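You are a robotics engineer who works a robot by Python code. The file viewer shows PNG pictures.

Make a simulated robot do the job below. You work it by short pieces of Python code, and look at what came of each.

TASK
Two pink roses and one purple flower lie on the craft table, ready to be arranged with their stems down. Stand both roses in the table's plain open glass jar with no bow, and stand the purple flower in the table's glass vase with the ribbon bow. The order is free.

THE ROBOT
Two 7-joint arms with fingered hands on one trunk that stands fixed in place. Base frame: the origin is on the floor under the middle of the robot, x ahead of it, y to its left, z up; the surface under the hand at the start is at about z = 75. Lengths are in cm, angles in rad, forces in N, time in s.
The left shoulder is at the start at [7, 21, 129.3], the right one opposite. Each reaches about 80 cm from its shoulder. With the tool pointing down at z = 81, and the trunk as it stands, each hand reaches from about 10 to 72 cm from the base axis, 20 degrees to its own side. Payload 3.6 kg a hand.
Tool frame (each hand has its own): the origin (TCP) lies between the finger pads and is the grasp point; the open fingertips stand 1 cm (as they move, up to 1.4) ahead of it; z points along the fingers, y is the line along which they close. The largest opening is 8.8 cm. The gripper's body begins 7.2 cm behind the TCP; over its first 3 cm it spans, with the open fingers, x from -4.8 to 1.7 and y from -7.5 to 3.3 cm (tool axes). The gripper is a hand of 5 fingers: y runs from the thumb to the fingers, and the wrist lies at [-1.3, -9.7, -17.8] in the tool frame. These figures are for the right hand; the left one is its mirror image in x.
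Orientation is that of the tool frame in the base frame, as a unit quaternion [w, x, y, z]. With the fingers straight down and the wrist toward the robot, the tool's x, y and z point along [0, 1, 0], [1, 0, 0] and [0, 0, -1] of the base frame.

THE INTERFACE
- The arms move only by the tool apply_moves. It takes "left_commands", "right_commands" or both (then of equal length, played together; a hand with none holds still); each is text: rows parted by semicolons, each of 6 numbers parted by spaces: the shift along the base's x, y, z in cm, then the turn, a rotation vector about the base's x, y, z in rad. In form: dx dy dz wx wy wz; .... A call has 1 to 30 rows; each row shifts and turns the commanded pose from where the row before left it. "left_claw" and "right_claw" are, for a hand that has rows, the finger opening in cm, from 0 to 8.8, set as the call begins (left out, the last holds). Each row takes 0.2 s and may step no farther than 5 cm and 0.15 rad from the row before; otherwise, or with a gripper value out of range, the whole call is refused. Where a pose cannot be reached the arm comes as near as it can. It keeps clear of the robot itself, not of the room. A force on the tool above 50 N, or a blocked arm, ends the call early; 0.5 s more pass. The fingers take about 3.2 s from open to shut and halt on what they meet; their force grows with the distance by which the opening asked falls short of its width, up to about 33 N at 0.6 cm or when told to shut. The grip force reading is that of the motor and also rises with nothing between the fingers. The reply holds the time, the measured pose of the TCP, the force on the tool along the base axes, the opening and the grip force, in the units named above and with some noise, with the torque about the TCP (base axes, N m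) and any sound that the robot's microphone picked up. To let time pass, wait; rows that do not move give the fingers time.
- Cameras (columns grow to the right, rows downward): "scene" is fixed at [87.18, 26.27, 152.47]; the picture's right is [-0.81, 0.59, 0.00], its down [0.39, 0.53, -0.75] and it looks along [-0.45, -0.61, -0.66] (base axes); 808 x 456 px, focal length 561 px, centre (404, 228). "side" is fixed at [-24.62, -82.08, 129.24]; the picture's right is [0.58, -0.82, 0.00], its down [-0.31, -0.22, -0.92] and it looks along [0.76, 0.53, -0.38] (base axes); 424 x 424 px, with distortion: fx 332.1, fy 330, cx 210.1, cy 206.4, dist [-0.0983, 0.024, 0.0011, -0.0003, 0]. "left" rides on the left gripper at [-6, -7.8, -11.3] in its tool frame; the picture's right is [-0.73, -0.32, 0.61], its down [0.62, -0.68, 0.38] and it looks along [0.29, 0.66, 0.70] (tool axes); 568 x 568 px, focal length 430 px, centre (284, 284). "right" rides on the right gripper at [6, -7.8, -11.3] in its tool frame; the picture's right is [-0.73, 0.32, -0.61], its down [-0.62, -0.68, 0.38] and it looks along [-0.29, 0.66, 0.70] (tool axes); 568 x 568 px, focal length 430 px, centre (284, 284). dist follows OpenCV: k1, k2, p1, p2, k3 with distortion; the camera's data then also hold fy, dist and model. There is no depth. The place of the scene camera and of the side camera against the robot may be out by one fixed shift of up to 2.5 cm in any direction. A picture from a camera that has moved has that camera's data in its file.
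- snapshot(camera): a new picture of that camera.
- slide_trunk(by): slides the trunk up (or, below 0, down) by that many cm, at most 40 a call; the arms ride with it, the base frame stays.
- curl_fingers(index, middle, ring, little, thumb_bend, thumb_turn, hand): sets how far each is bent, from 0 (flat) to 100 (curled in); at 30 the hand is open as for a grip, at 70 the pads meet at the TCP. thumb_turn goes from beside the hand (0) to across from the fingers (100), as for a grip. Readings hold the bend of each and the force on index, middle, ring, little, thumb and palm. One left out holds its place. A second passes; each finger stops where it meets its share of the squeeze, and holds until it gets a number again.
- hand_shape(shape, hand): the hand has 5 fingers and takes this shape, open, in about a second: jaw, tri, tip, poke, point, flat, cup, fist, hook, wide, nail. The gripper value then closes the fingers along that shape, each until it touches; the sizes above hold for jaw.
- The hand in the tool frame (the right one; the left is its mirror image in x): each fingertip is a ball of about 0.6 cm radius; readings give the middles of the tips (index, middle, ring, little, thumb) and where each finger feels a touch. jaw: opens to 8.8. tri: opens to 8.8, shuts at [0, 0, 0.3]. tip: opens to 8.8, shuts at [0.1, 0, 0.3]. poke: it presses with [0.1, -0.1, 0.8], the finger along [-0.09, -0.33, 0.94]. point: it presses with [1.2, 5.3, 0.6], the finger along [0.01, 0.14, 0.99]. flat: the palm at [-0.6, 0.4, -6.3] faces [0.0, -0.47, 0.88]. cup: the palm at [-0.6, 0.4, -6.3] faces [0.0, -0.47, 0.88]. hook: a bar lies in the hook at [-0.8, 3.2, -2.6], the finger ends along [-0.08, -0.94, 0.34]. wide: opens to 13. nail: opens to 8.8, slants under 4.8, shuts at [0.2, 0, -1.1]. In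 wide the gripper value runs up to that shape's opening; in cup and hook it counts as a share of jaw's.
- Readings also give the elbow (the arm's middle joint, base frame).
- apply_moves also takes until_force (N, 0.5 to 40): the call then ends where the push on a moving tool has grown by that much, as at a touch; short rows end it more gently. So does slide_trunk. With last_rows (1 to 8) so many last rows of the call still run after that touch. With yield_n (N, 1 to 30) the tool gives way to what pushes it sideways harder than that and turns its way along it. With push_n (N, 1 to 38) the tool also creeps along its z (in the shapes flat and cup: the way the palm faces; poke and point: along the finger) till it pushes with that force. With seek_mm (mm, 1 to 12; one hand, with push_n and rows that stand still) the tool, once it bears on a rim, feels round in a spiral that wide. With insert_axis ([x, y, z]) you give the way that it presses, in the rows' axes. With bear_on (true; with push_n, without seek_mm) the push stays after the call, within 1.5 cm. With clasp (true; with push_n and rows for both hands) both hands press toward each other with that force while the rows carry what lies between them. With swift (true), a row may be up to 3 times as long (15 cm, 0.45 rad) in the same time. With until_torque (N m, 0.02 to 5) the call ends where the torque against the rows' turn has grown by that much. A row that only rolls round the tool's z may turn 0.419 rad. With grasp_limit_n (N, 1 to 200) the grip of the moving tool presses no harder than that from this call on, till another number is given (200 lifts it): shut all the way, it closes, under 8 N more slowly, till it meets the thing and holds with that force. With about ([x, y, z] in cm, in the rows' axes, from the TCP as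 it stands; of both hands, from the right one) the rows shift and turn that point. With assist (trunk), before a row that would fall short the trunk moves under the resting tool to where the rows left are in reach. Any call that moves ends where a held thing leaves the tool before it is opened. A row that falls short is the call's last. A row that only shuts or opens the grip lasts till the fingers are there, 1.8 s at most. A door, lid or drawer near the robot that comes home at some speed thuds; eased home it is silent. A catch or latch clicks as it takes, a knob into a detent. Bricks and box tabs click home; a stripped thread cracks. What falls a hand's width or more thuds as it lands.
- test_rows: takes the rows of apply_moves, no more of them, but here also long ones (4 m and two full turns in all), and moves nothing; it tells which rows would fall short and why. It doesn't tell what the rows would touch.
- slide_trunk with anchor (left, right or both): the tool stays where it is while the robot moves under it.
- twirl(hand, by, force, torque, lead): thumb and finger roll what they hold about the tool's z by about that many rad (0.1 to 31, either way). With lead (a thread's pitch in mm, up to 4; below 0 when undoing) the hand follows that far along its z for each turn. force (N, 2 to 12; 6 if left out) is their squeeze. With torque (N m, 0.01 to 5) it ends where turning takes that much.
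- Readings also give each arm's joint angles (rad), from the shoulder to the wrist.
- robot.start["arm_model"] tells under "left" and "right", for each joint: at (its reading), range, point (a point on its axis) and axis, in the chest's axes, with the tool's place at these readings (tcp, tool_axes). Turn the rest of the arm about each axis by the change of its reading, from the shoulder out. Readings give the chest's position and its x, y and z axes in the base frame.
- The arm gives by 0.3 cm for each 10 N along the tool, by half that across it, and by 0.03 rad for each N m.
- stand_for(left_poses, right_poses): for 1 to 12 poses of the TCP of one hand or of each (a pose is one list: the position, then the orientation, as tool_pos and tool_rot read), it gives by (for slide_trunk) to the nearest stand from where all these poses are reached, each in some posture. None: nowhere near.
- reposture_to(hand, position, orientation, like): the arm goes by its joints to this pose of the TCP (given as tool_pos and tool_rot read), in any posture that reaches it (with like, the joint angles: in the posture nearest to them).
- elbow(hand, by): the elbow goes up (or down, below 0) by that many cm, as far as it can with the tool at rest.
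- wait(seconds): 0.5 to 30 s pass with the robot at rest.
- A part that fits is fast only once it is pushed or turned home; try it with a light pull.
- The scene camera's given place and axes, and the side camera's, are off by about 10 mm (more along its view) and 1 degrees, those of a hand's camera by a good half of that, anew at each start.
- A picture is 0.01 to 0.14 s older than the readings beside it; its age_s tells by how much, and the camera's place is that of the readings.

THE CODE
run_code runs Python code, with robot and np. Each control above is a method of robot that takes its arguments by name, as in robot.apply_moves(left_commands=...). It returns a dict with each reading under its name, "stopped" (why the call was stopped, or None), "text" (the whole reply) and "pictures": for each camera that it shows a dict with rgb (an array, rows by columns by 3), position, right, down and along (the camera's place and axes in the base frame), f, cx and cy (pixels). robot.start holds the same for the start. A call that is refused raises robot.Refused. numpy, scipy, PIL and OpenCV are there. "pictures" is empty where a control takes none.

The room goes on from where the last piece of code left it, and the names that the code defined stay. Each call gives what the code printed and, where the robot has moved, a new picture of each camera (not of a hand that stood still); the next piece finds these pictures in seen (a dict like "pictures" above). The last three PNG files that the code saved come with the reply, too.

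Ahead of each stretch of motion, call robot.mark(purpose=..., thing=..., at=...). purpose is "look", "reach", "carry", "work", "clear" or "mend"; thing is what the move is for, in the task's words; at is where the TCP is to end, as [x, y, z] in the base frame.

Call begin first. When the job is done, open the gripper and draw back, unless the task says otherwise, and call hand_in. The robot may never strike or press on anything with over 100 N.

Request:
begin()

```text
The code runs in /workdir/runs/start0.
clock: 0.0
left_tool_pos: [53.46, -10.76, 117.56]
left_tool_rot: [-0.001, 0.707, 0.707, -0.001]
left_wrist_force: [0.4, -0.3, 0.4]
left_moment: [0.0, 0.01, 0.0]
left_grip_width: 8.74
left_finger_force: 0.1
left_shape: jaw
left_bend: [30.0, 30.0, 30.0, 30.0, 30.0, 97.0]
left_finger forces: [0.1, 0.0, 0.0, 0.0, 0.0, 0.0]
left_fingertips: [[-0.55, 4.89, 0.26], [0.86, 5.03, 0.29], [2.26, 5.06, 0.0], [3.63, 4.78, -1.54], [-0.01, -5.03, 0.17]]
left_joint angles: [1.85, 0.033, -1.7, 1.499, 1.21, -1.412, 1.518]
left_elbow: [36.62, 19.05, 137.5]
right_tool_pos: [31.72, -47.21, 112.21]
right_tool_rot: [-0.001, 0.707, 0.707, -0.001]
right_wrist_force: [-0.3, -0.4, -0.1]
right_moment: [0.01, -0.02, 0.01]
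right_grip_width: 8.79
right_finger_force: 0.1
right_shape: jaw
right_bend: [30.0, 30.0, 30.0, 30.0, 30.0, 97.0]
right_finger forces: [0.0, 0.0, 0.1, 0.0, 0.0, 0.1]
right_fingertips: [[0.48, 4.92, 0.21], [-0.95, 4.94, 0.35], [-2.27, 5.02, -0.01], [-3.6, 4.75, -1.6], [0.01, -4.99, 0.06]]
right_joint angles: [0.12, 2.543, -1.0, 2.251, 0.904, 0.204, 1.147]
right_elbow: [5.73, -40.4, 153.33]
trunk travel left (down, up): [-82.9, 11.1]
chest position: [0.29, -0.26, 129.25]
chest axes: [[1.0, 0.0, -0.0021], [0.0, 1.0, 0.0017], [0.0021, -0.0017, 1.0]]
at 0 s; pictures: scene, right, left, side
```

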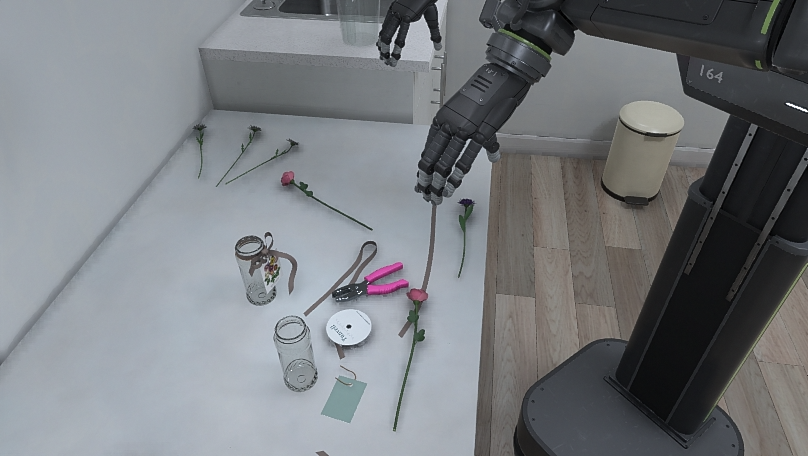

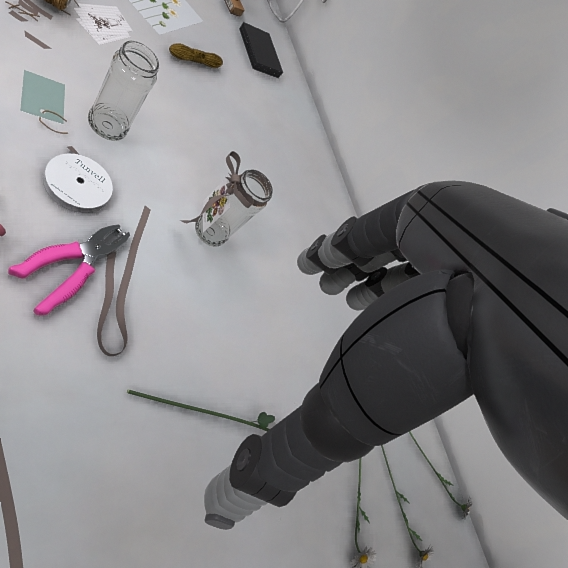

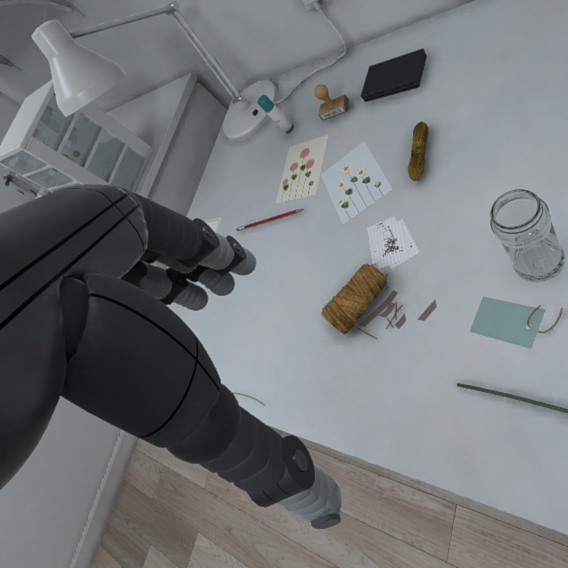

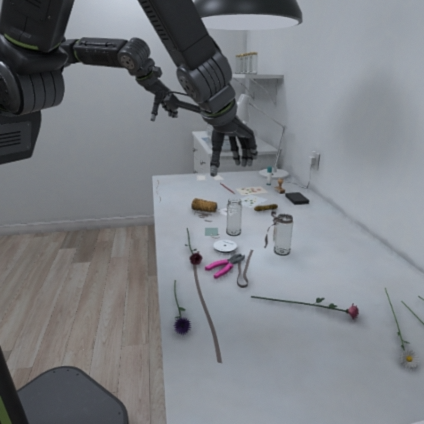

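```python
import numpy as np, cv2
from PIL import Image
S=robot.start
print(S.keys())
for k,p in S['pictures'].items():
    print(k,{a:(b if a!='rgb' else b.shape) for a,b in p.items()})
print(S['arm_model'])
def crop(p,box,sc,name):
    im=Image.fromarray(p['rgb']).crop(box)
    im=im.resize((im.width*sc,im.height*sc),Image.BICUBIC); im.save(name)
P0=S['pictures']
crop(P0['scene'],(170,100,510,456),4,'a.png')
crop(P0['side'],(140,160,424,400),5,'b.png')
crop(P0['right'],(0,0,568,568),2,'c.png')
```

```text
dict_keys(['stopped', 'text', 'clock', 'left_tool_pos', 'left_tool_rot', 'left_wrist_force', 'left_moment', 'left_grip_width', 'left_finger_force', 'left_shape', 'left_bend', 'left_finger forces', 'left_fingertips', 'left_joint angles', 'left_elbow', 'right_tool_pos', 'right_tool_rot', 'right_wrist_force', 'right_moment', 'right_grip_width', 'right_finger_force', 'right_shape', 'right_bend', 'right_finger forces', 'right_fingertips', 'right_joint angles', 'right_elbow', 'trunk travel left (down, up)', 'chest position', 'chest axes', 'pictures', 'arm_model'])
scene {'position': array([ 87.18,  26.27, 152.47]), 'right': array([-0.8054,  0.5927,  0.    ]), 'down': array([ 0.3892,  0.5289, -0.7541]), 'along': array([-0.447 , -0.6074, -0.6567]), 'f': 561.2, 'cx': 404.0, 'cy': 228.0, 'age_s': 0.076, 'rgb': (456, 808, 3)}
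right {'position': array([ 24.01, -41.38, 123.69]), 'right': array([ 0.324 , -0.7267,  0.6057]), 'down': array([-0.681 , -0.6236, -0.384 ]), 'along': array([ 0.6567, -0.2881, -0.6969]), 'f': 429.8, 'cx': 284.0, 'cy': 284.0, 'age_s': 0.095, 'rgb': (568, 568, 3)}
left {'position': array([ 45.63, -16.67, 129.03]), 'right': array([-0.326 , -0.7247, -0.6071]), 'down': array([-0.681 ,  0.6254, -0.3808]), 'along': array([ 0.6557,  0.2892, -0.6974]), 'f': 429.8, 'cx': 284.0, 'cy': 284.0, 'age_s': 0.085, 'rgb': (568, 568, 3)}
side {'position': array([-24.62, -82.08, 129.24]), 'right': array([ 0.577 , -0.8168,  0.    ]), 'down': array([-0.3108, -0.2195, -0.9248]), 'along': array([ 0.7553,  0.5336, -0.3805]), 'f': 332.1, 'cx': 210.1, 'cy': 206.4, 'fy': 330.0, 'dist': array([-0.0983,  0.024 ,  0.0011, -0.0003,  0.    ]), 'model': 'radial', 'age_s': 0.079, 'rgb': (424, 424, 3)}
{'left': {'at': [1.85005, 0.03386, -1.69995, 1.49924, 1.21004, -1.41197, 1.51896], 'range': [[-1.15192, 2.96706], [-0.40143, 2.56563], [-2.56563, 2.56563], [0.03491, 2.51327], [-2.86234, 2.86234], [-1.41372, 1.41372], [-3.00197, 3.00197]], 'point': [[6.72, 14.46, 0.0], [6.72, 21.25, -0.01], [15.56, 21.57, 2.55], [36.38, 19.42, 8.18], [40.42, 10.54, 8.14], [43.12, -9.0, 6.31], [46.45, -9.01, 1.93]], 'axis': [[0.0, -1.0, 0.0017], [-0.2777, 0.0017, 0.9607], [-0.9601, -0.0344, -0.2775], [0.2712, 0.127, -0.9541], [-0.1364, 0.9863, 0.0925], [-0.7957, -0.0535, -0.6033], [-0.6042, 0.0021, 0.7968]], 'slides': [False, False, False, False, False, False, False], 'tcp': [52.86, -10.3, -11.44], 'tool_axes': [[-0.0001, 1.0, -0.0027], [1.0, 0.0001, 0.003], [0.003, -0.0027, -1.0]]}, 'right': {'at': [0.11973, 2.54364, -0.9992, 2.25217, 0.90373, 0.20455, 1.14616], 'range': [[-1.15192, 2.96706], [-0.40143, 2.56563], [-2.56563, 2.56563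], [0.03491, 2.51327], [-2.86234, 2.86234], [-1.41372, 1.41372], [-3.00197, 3.00197]], 'point': [[6.72, -14.01, 0.05], [6.72, -20.8, 0.07], [5.8, -25.97, 7.62], [5.37, -40.06, 24.09], [11.13, -44.34, 17.47], [21.52, -48.04, 1.02], [24.85, -48.05, -3.36]], 'axis': [[0.0, -1.0, 0.0017], [-0.9926, -0.0002, -0.1216], [-0.1005, -0.5616, 0.8213], [0.7978, 0.4478, 0.4038], [0.525, -0.1867, -0.8304], [0.7264, -0.41, 0.5515], [0.6041, -0.0015, -0.7969]], 'slides': [False, False, False, False, False, False, False], 'tcp': [31.26, -46.82, -16.73], 'tool_axes': [[-0.0008, 1.0, -0.0025], [1.0, 0.0008, 0.0029], [0.0029, -0.0025, -1.0]]}}
at 0 s; pictures: a.png, b.png, c.png
```

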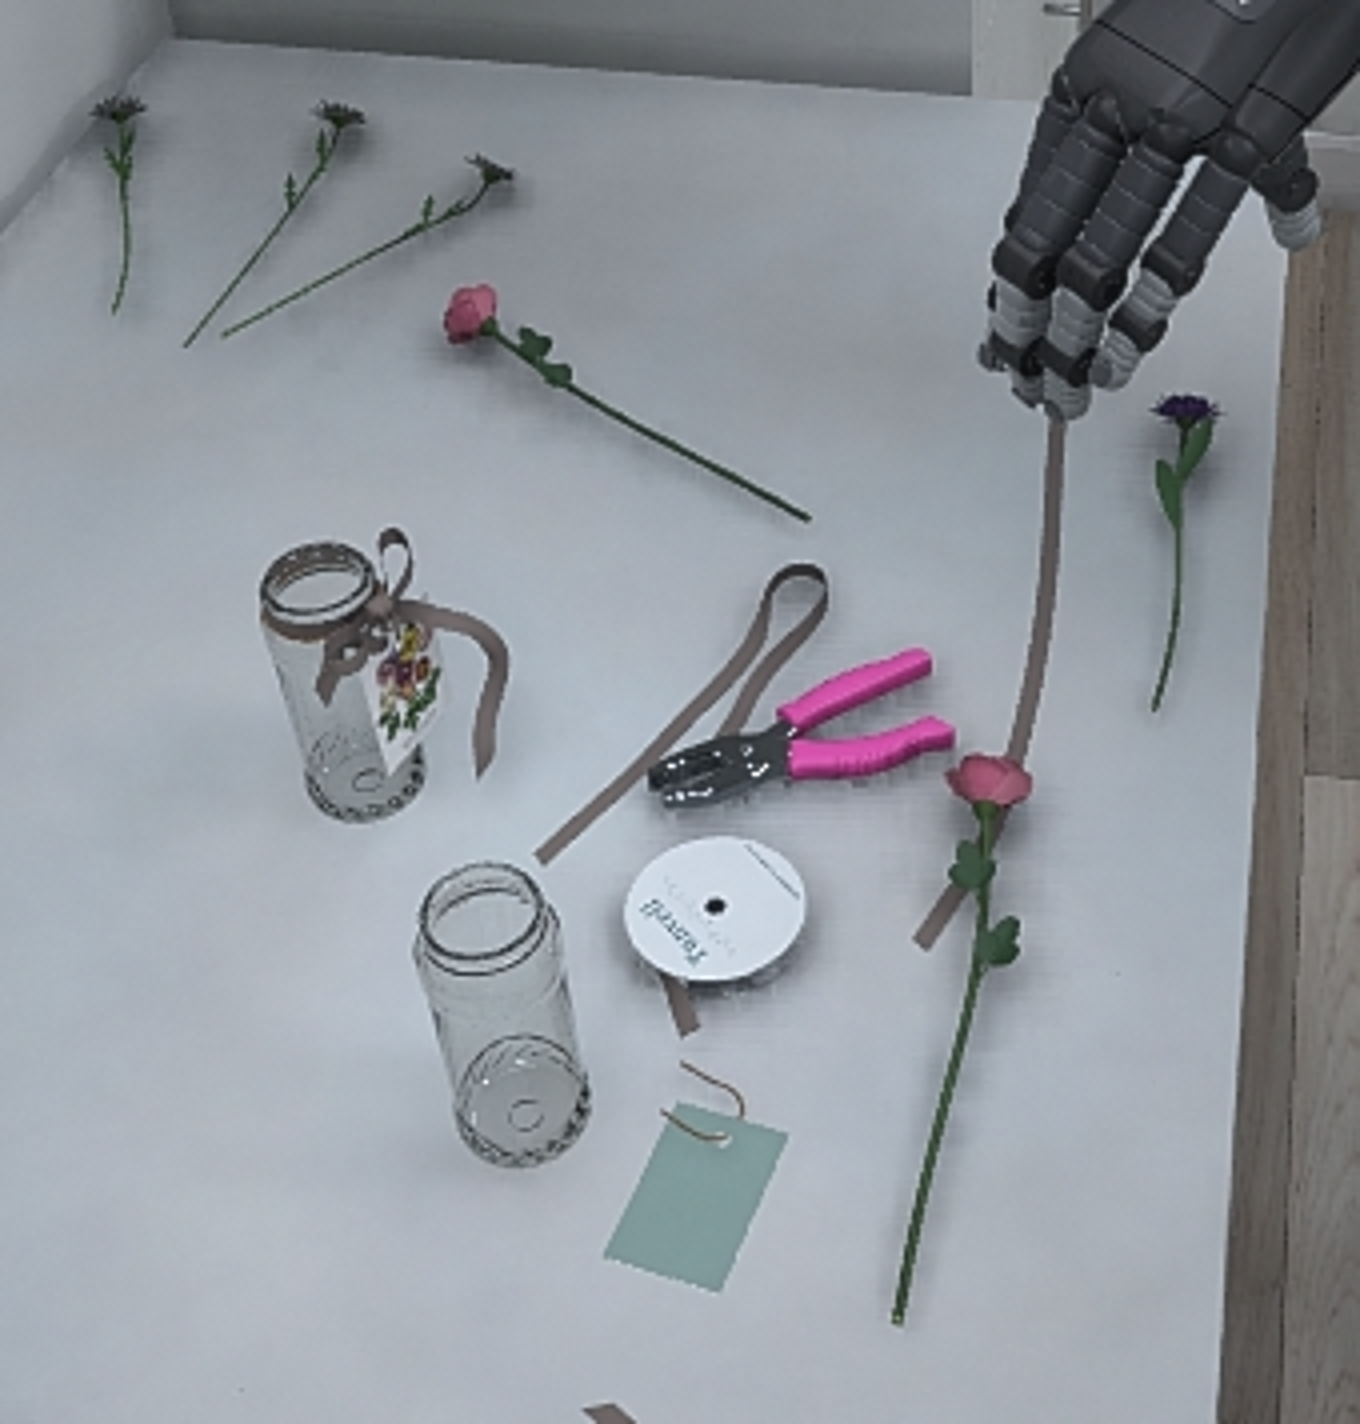

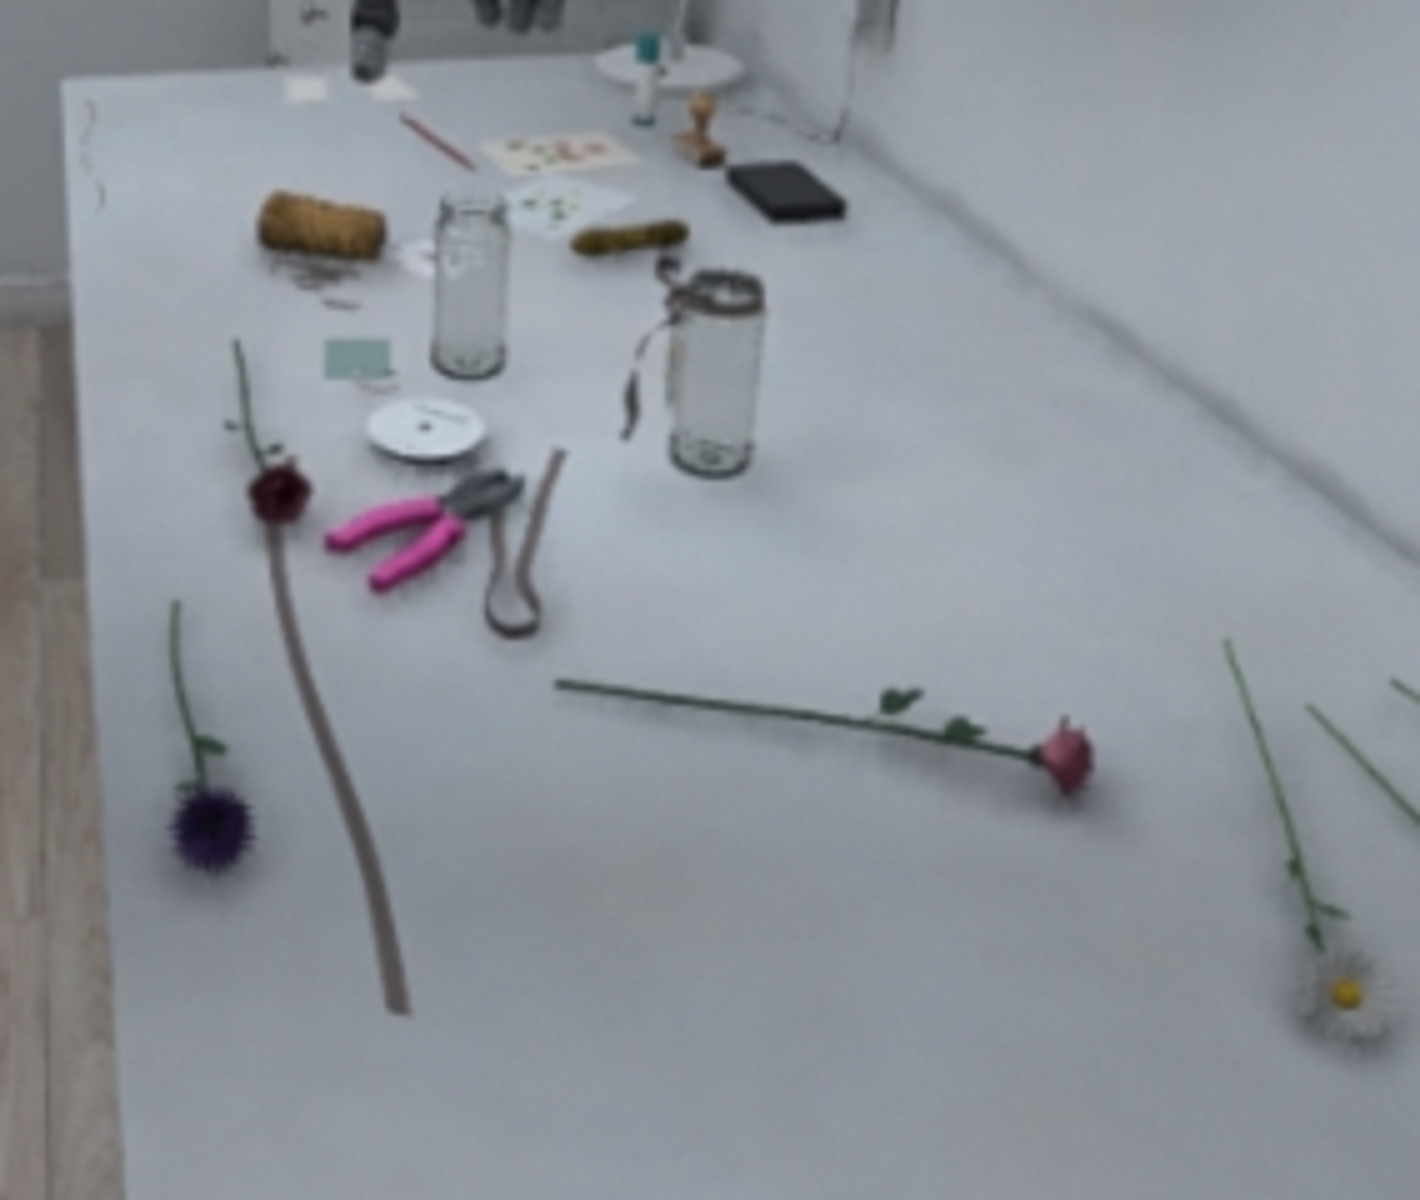

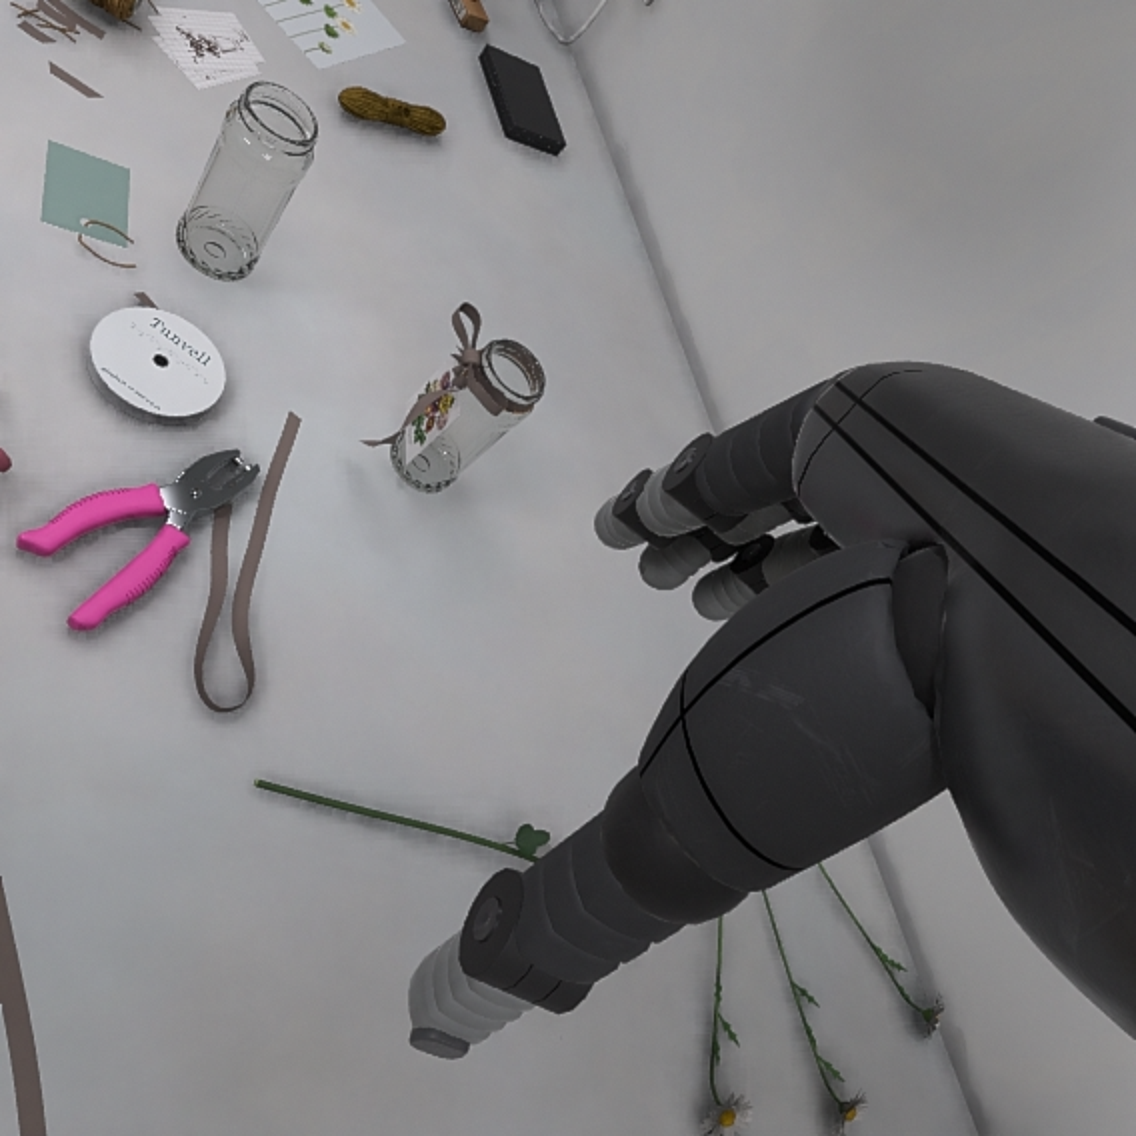

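```python
from scipy.spatial.transform import Rotation as Rot
from scipy.optimize import least_squares
def camR(p): return np.array([p['right'],p['down'],p['along']],float).T
def ray(p,uv):
    if 'dist' in p:
        K=np.array([[p['f'],0,p['cx']],[0,p['fy'],p['cy']],[0,0,1]])
        x,y=cv2.undistortPoints(np.array([[uv]],float),K,np.array(p['dist'],float))[0,0]
    else: x,y=(uv[0]-p['cx'])/p['f'],(uv[1]-p['cy'])/p['f']
    d=camR(p)@np.array([x,y,1.]); return np.array(p['position'],float),d/np.linalg.norm(d)
def onz(p,uv,z):
    o,d=ray(p,uv); return o+d*(z-o[2])/d[2]
def proj(p,X):
    c=np.linalg.solve(camR(p),np.array(X,float)-p['position']); x,y=c[0]/c[2],c[1]/c[2]
    if 'dist' in p:
        k1,k2,p1,p2,k3=p['dist']; r2=x*x+y*y; s=1+k1*r2+k2*r2**2+k3*r2**3
        x,y=x*s+2*p1*x*y+p2*(r2+2*x*x), y*s+p1*(r2+2*y*y)+2*p2*x*y
        return np.array([p['cx']+p['f']*x,p['cy']+p['fy']*y])
    return np.array([p['cx']+p['f']*x,p['cy']+p['f']*y])
def tri(obs):
    A=np.zeros((3,3));b=np.zeros(3)
    for p,uv in obs:
        o,d=ray(p,uv);M=np.eye(3)-np.outer(d,d);A+=M;b+=M@o
    X=np.linalg.solve(A,b)
    return X,[round(float(np.linalg.norm(np.cross(X-ray(p,uv)[0],ray(p,uv)[1]))),2) for p,uv in obs]
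np.set_printoptions(precision=2,suppress=True)
sc=lambda x,y:(170+x/4,100+y/4)
sd=lambda x,y:(140+x/5,160+y/5)
rt=lambda x,y:(x/2,y/2)
F={
'A_end':dict(scene=sc(897,1324),side=sd(237,341),left=(458,385)),
'B_end':dict(scene=sc(810,519),side=sd(556,684),right=rt(256,783)),
'spool':dict(scene=sc(715,906),side=sd(425,427),right=rt(161,360)),
'jar_top':dict(scene=sc(483,910),side=sd(474,200),right=rt(281,114),left=(517,211)),
'vase_top':dict(scene=sc(317,578),side=sd(727,283),right=rt(514,372)),
'rib_end':dict(scene=sc(541,858),side=sd(560,451),right=rt(294,414)),
'tag1':dict(scene=sc(604,1256),side=sd(389,339),right=rt(130,169),left=(483,296)),
'tag2':dict(scene=sc(720,1292),side=sd(325,339),right=rt(49,140),left=(471,331)),
'tag3':dict(scene=sc(788,1134),side=sd(325,379),right=rt(41,220),left=(532,348)),
'P_end':dict(scene=sc(1156,711),side=sd(176,601)),
'P_head':dict(scene=sc(1186,408),side=sd(213,829)),
'A_head':dict(scene=sc(989,778),side=sd(280,493)),
'B_head':dict(scene=sc(470,313),side=sd(1067,760)),
}
for k,v in F.items():
    print(k,*tri([(P0[c],uv) for c,uv in v.items()]),{c:onz(P0[c],uv,75)[:2] for c,uv in v.items()})
crop(P0['left'],(284,140,568,424),5,'a.png')
crop(P0['right'],(0,0,284,284),5,'b.png')
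crop(P0['left'],(180,0,464,284),5,'c.png')
```

```text
A_end [63.53 -9.38 74.26] [0.9, 0.87, 1.33] {'scene': array([62.82, -9.27]), 'side': array([ 60.77, -11.46]), 'left': array([64.66, -9.2 ])}
B_end [ 40.52 -49.71  74.41] [0.83, 0.78, 1.39] {'scene': array([ 40.09, -48.85]), 'side': array([ 38.63, -50.43]), 'right': array([ 41.74, -50.05])}
spool [ 58.53 -29.92  75.54] [0.64, 0.86, 1.35] {'scene': array([ 57.79, -29.98]), 'side': array([ 57.8 , -29.94]), 'right': array([ 60.53, -30.07])}
jar_top [ 70.33 -26.05  87.42] [0.91, 0.9, 0.93, 0.95] {'scene': array([ 66.06, -35.8 ]), 'side': array([ 95.71, -10.71]), 'right': array([ 87.52, -21.53]), 'left': array([ 79.03, -28.46])}
vase_top [ 66.95 -46.65  87.29] [0.42, 0.69, 1.02] {'scene': array([ 62.82, -59.92]), 'side': array([ 91.66, -36.93]), 'right': array([ 83.55, -48.92])}
rib_end [ 62.89 -37.79  74.33] [0.61, 0.92, 1.37] {'scene': array([ 62.59, -36.89]), 'side': array([ 60.14, -38.89]), 'right': array([ 64.06, -38.1 ])}
tag1 [ 71.16 -18.65  74.31] [1.12, 1.24, 1.07, 1.27] {'scene': array([ 70.19, -18.14]), 'side': array([ 67.55, -20.46]), 'right': array([ 71.55, -19.51]), 'left': array([ 72.16, -18.25])}
tag2 [ 68.35 -14.71  74.27] [1.09, 1.23, 1.06, 1.2] {'scene': array([ 67.43, -14.26]), 'side': array([ 64.81, -16.58]), 'right': array([ 68.72, -15.61]), 'left': array([ 69.3 , -14.39])}
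tag3 [ 62.59 -18.79  74.44] [1.15, 1.16, 1.03, 1.14] {'scene': array([ 61.58, -18.47]), 'side': array([ 59.59, -20.38]), 'right': array([ 63.15, -19.52]), 'left': array([ 63.54, -18.42])}
P_end [ 33.95 -28.36  73.95] [0.15, 0.15] {'scene': array([ 34.56, -27.52]), 'side': array([ 32.95, -29.48])}
P_head [ 19.12 -43.4   76.06] [0.16, 0.16] {'scene': array([ 18.06, -44.24]), 'side': array([ 20.11, -42.74])}
A_head [ 44.17 -28.16  76.  ] [0.05, 0.05] {'scene': array([ 43.58, -28.84]), 'side': array([ 45.51, -27.17])}
B_head [ 46.37 -74.43  75.92] [0.12, 0.12] {'scene': array([ 45.9 , -75.82]), 'side': array([ 47.43, -74.23])}
at 0 s; pictures: a.png, b.png, c.png
```

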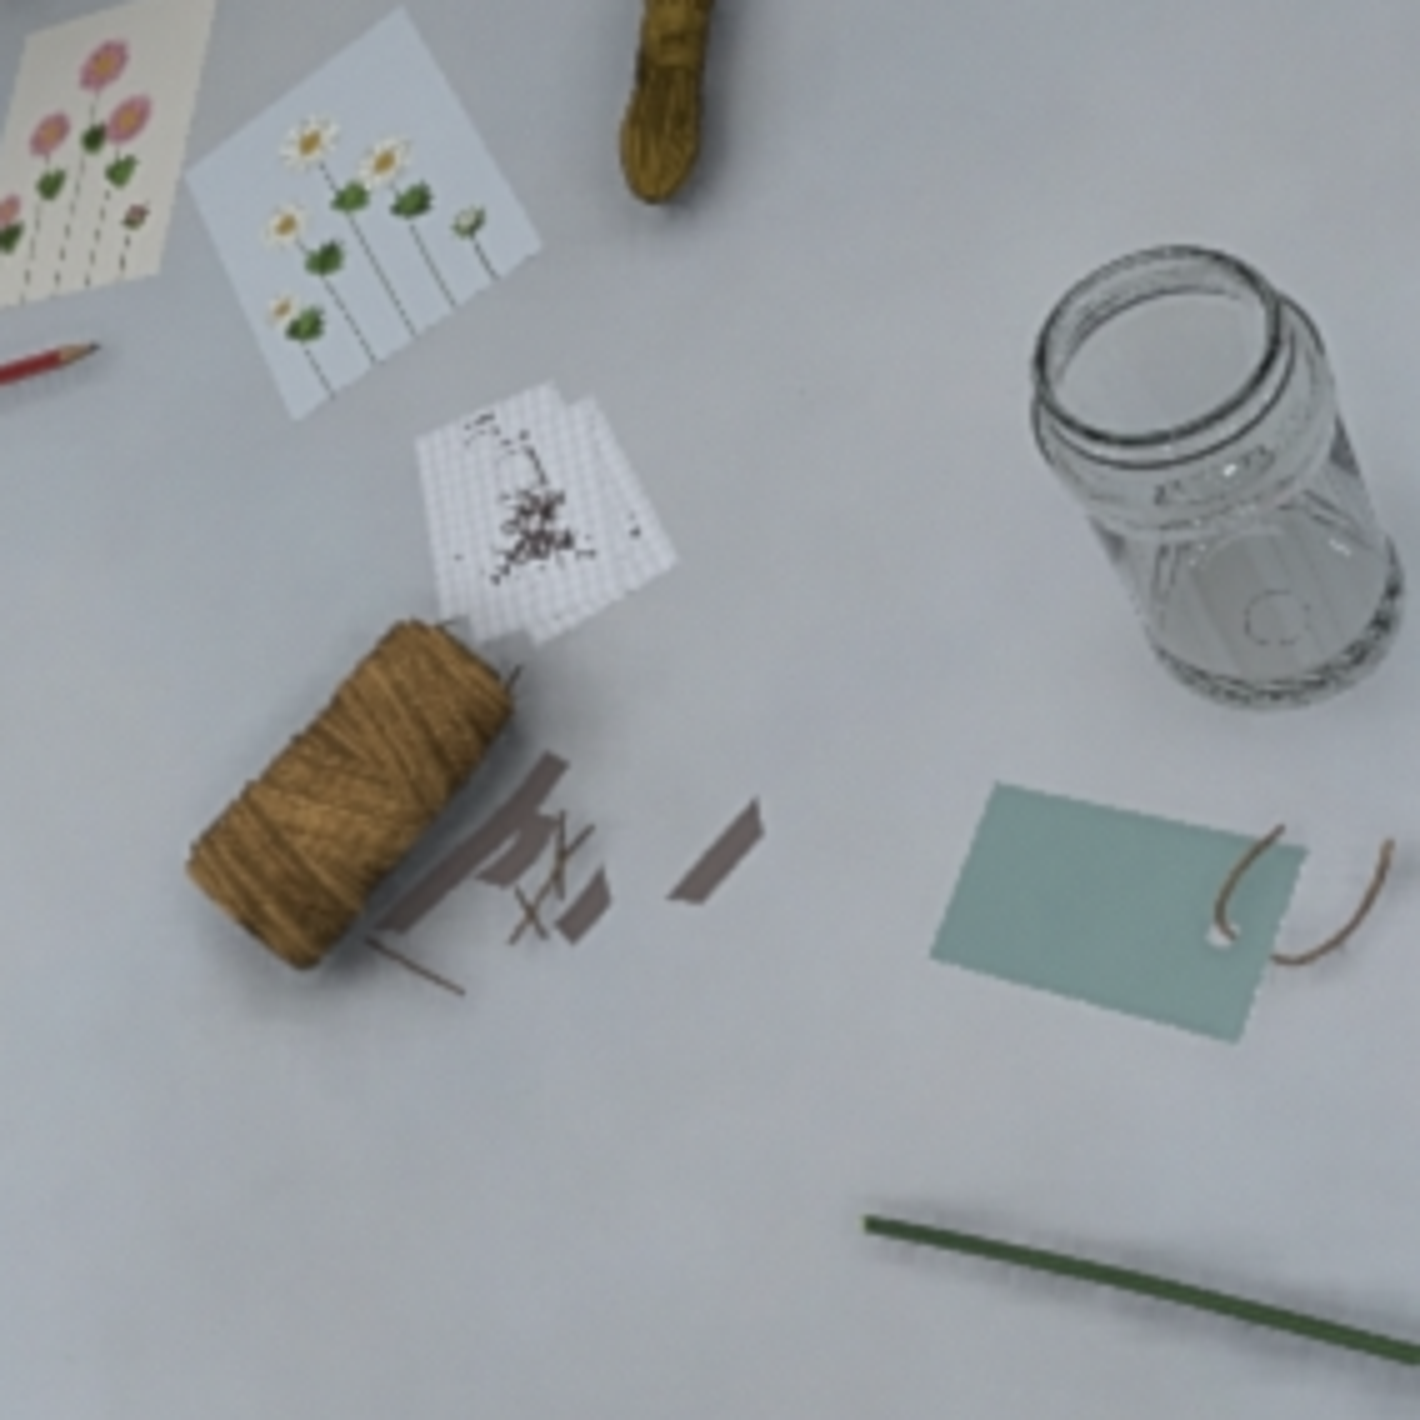

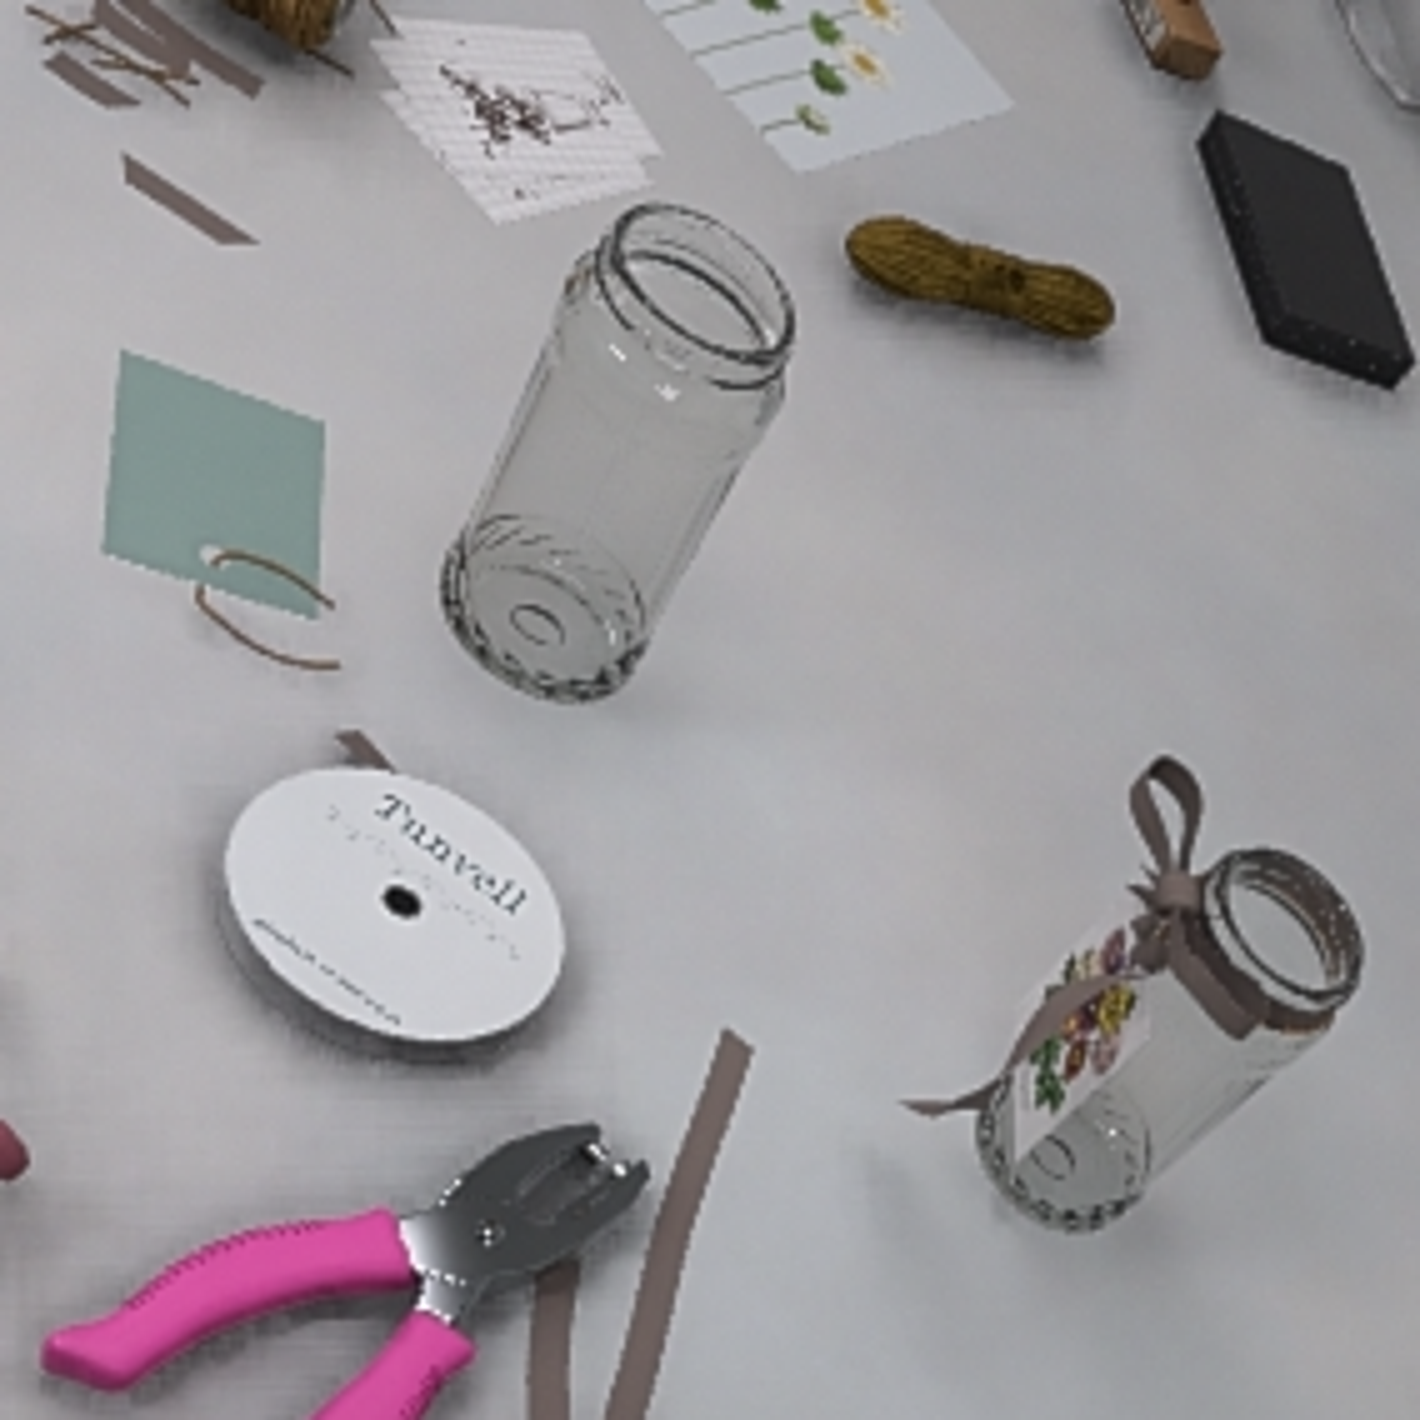

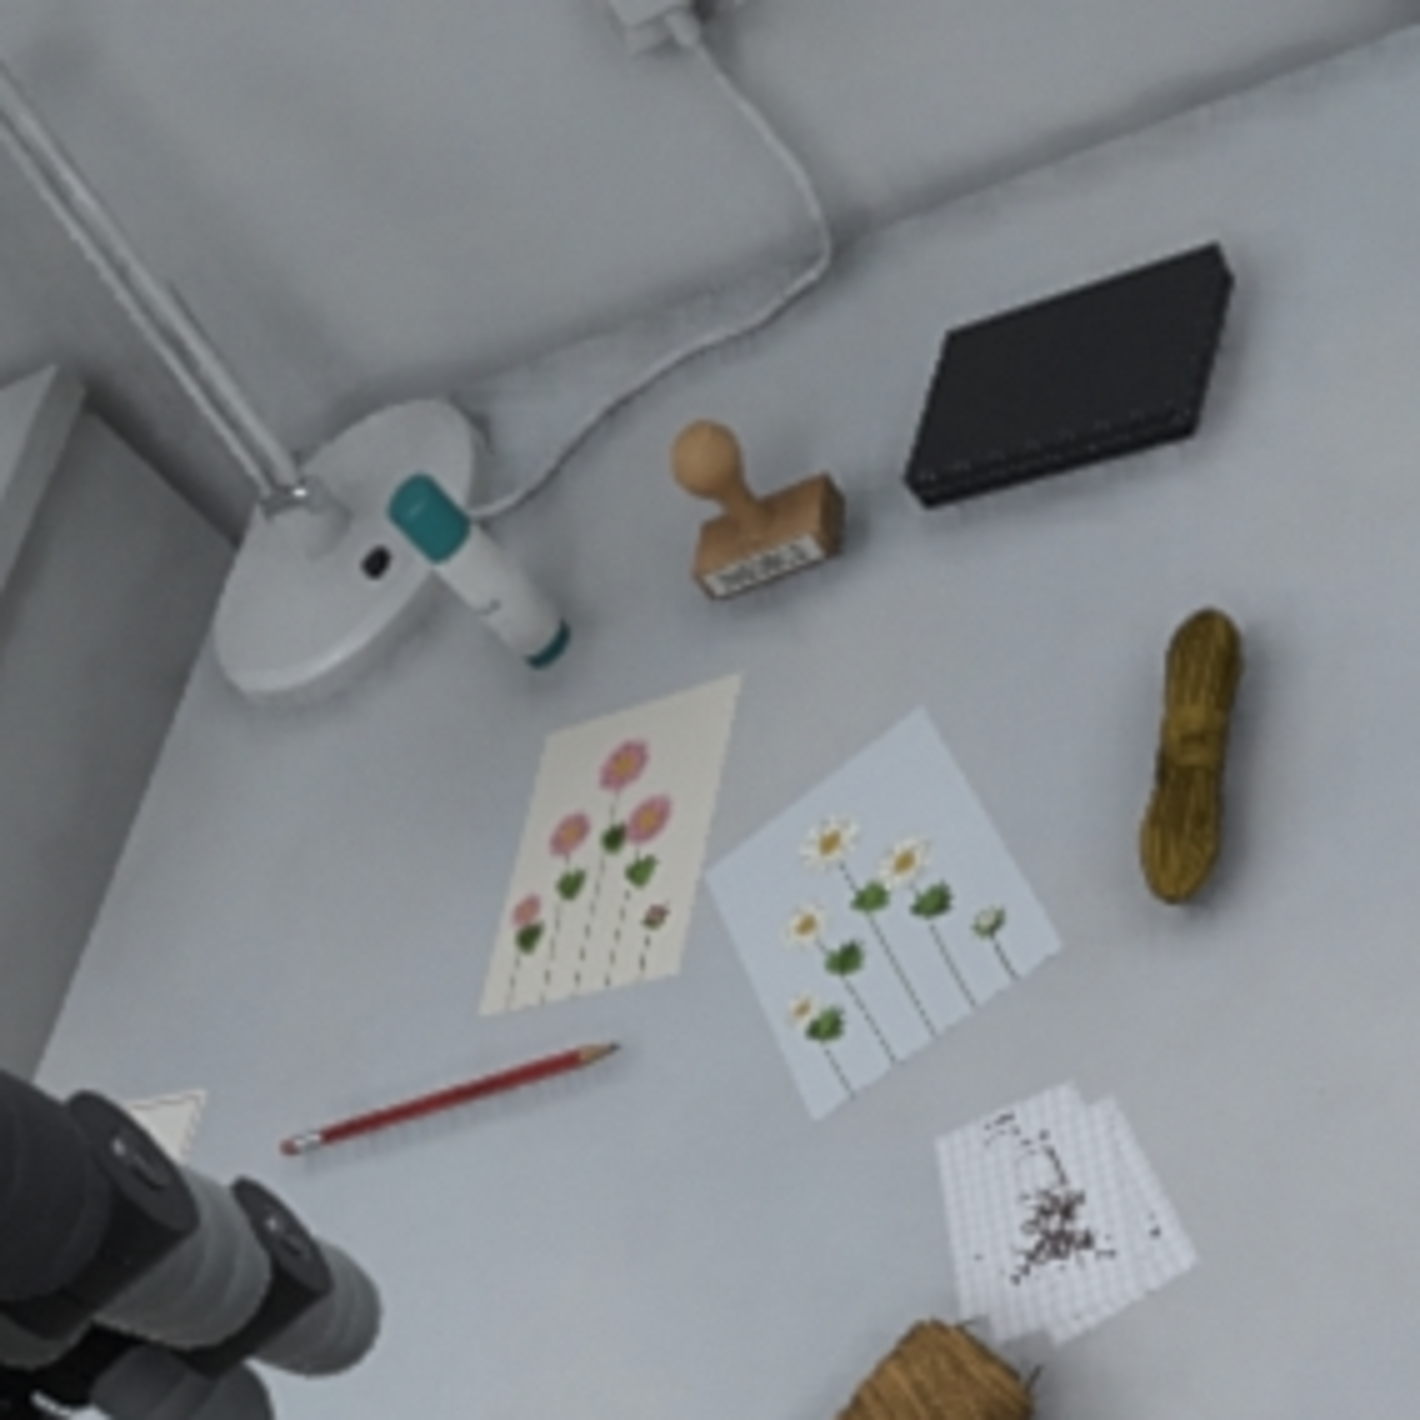

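```python
from PIL import ImageDraw
def Rq(q): return Rot.from_quat([q[1],q[2],q[3],q[0]]).as_matrix()
def tips(r,h): return np.array(r[h+'_tool_pos'])+np.array(r[h+'_fingertips'])@Rq(r[h+'_tool_rot']).T
def cropm(p,box,s,name=None,pts=(),gain=1.0,r=4):
    a=np.clip(p['rgb'].astype(float)*gain,0,255).astype(np.uint8)
    im=Image.fromarray(a).crop(box); im=im.resize((im.width*s,im.height*s),Image.BICUBIC)
    d=ImageDraw.Draw(im)
    for X in pts:
        u=(proj(p,X)-np.array(box[:2]))*s; d.ellipse([u[0]-r,u[1]-r,u[0]+r,u[1]+r],outline='red')
    if name: im.save(name)
    return im
T=np.vstack([tips(S,'left'),tips(S,'right')])
cropm(P0['scene'],(350,0,530,220),6,'a.png',T,1.3)
cropm(P0['side'],(130,70,280,190),8,'b.png',T,1.3)
i1=cropm(P0['right'],(180,200,400,550),3,None,tips(S,'right'),1.3)
i2=cropm(P0['left'],(150,200,370,550),3,None,tips(S,'left'),1.3)
im=Image.new('RGB',(1320,1050));im.paste(i1,(0,0));im.paste(i2,(660,0));im.save('c.png')
```

```text
at 0 s; pictures: a.png, b.png, c.png
```

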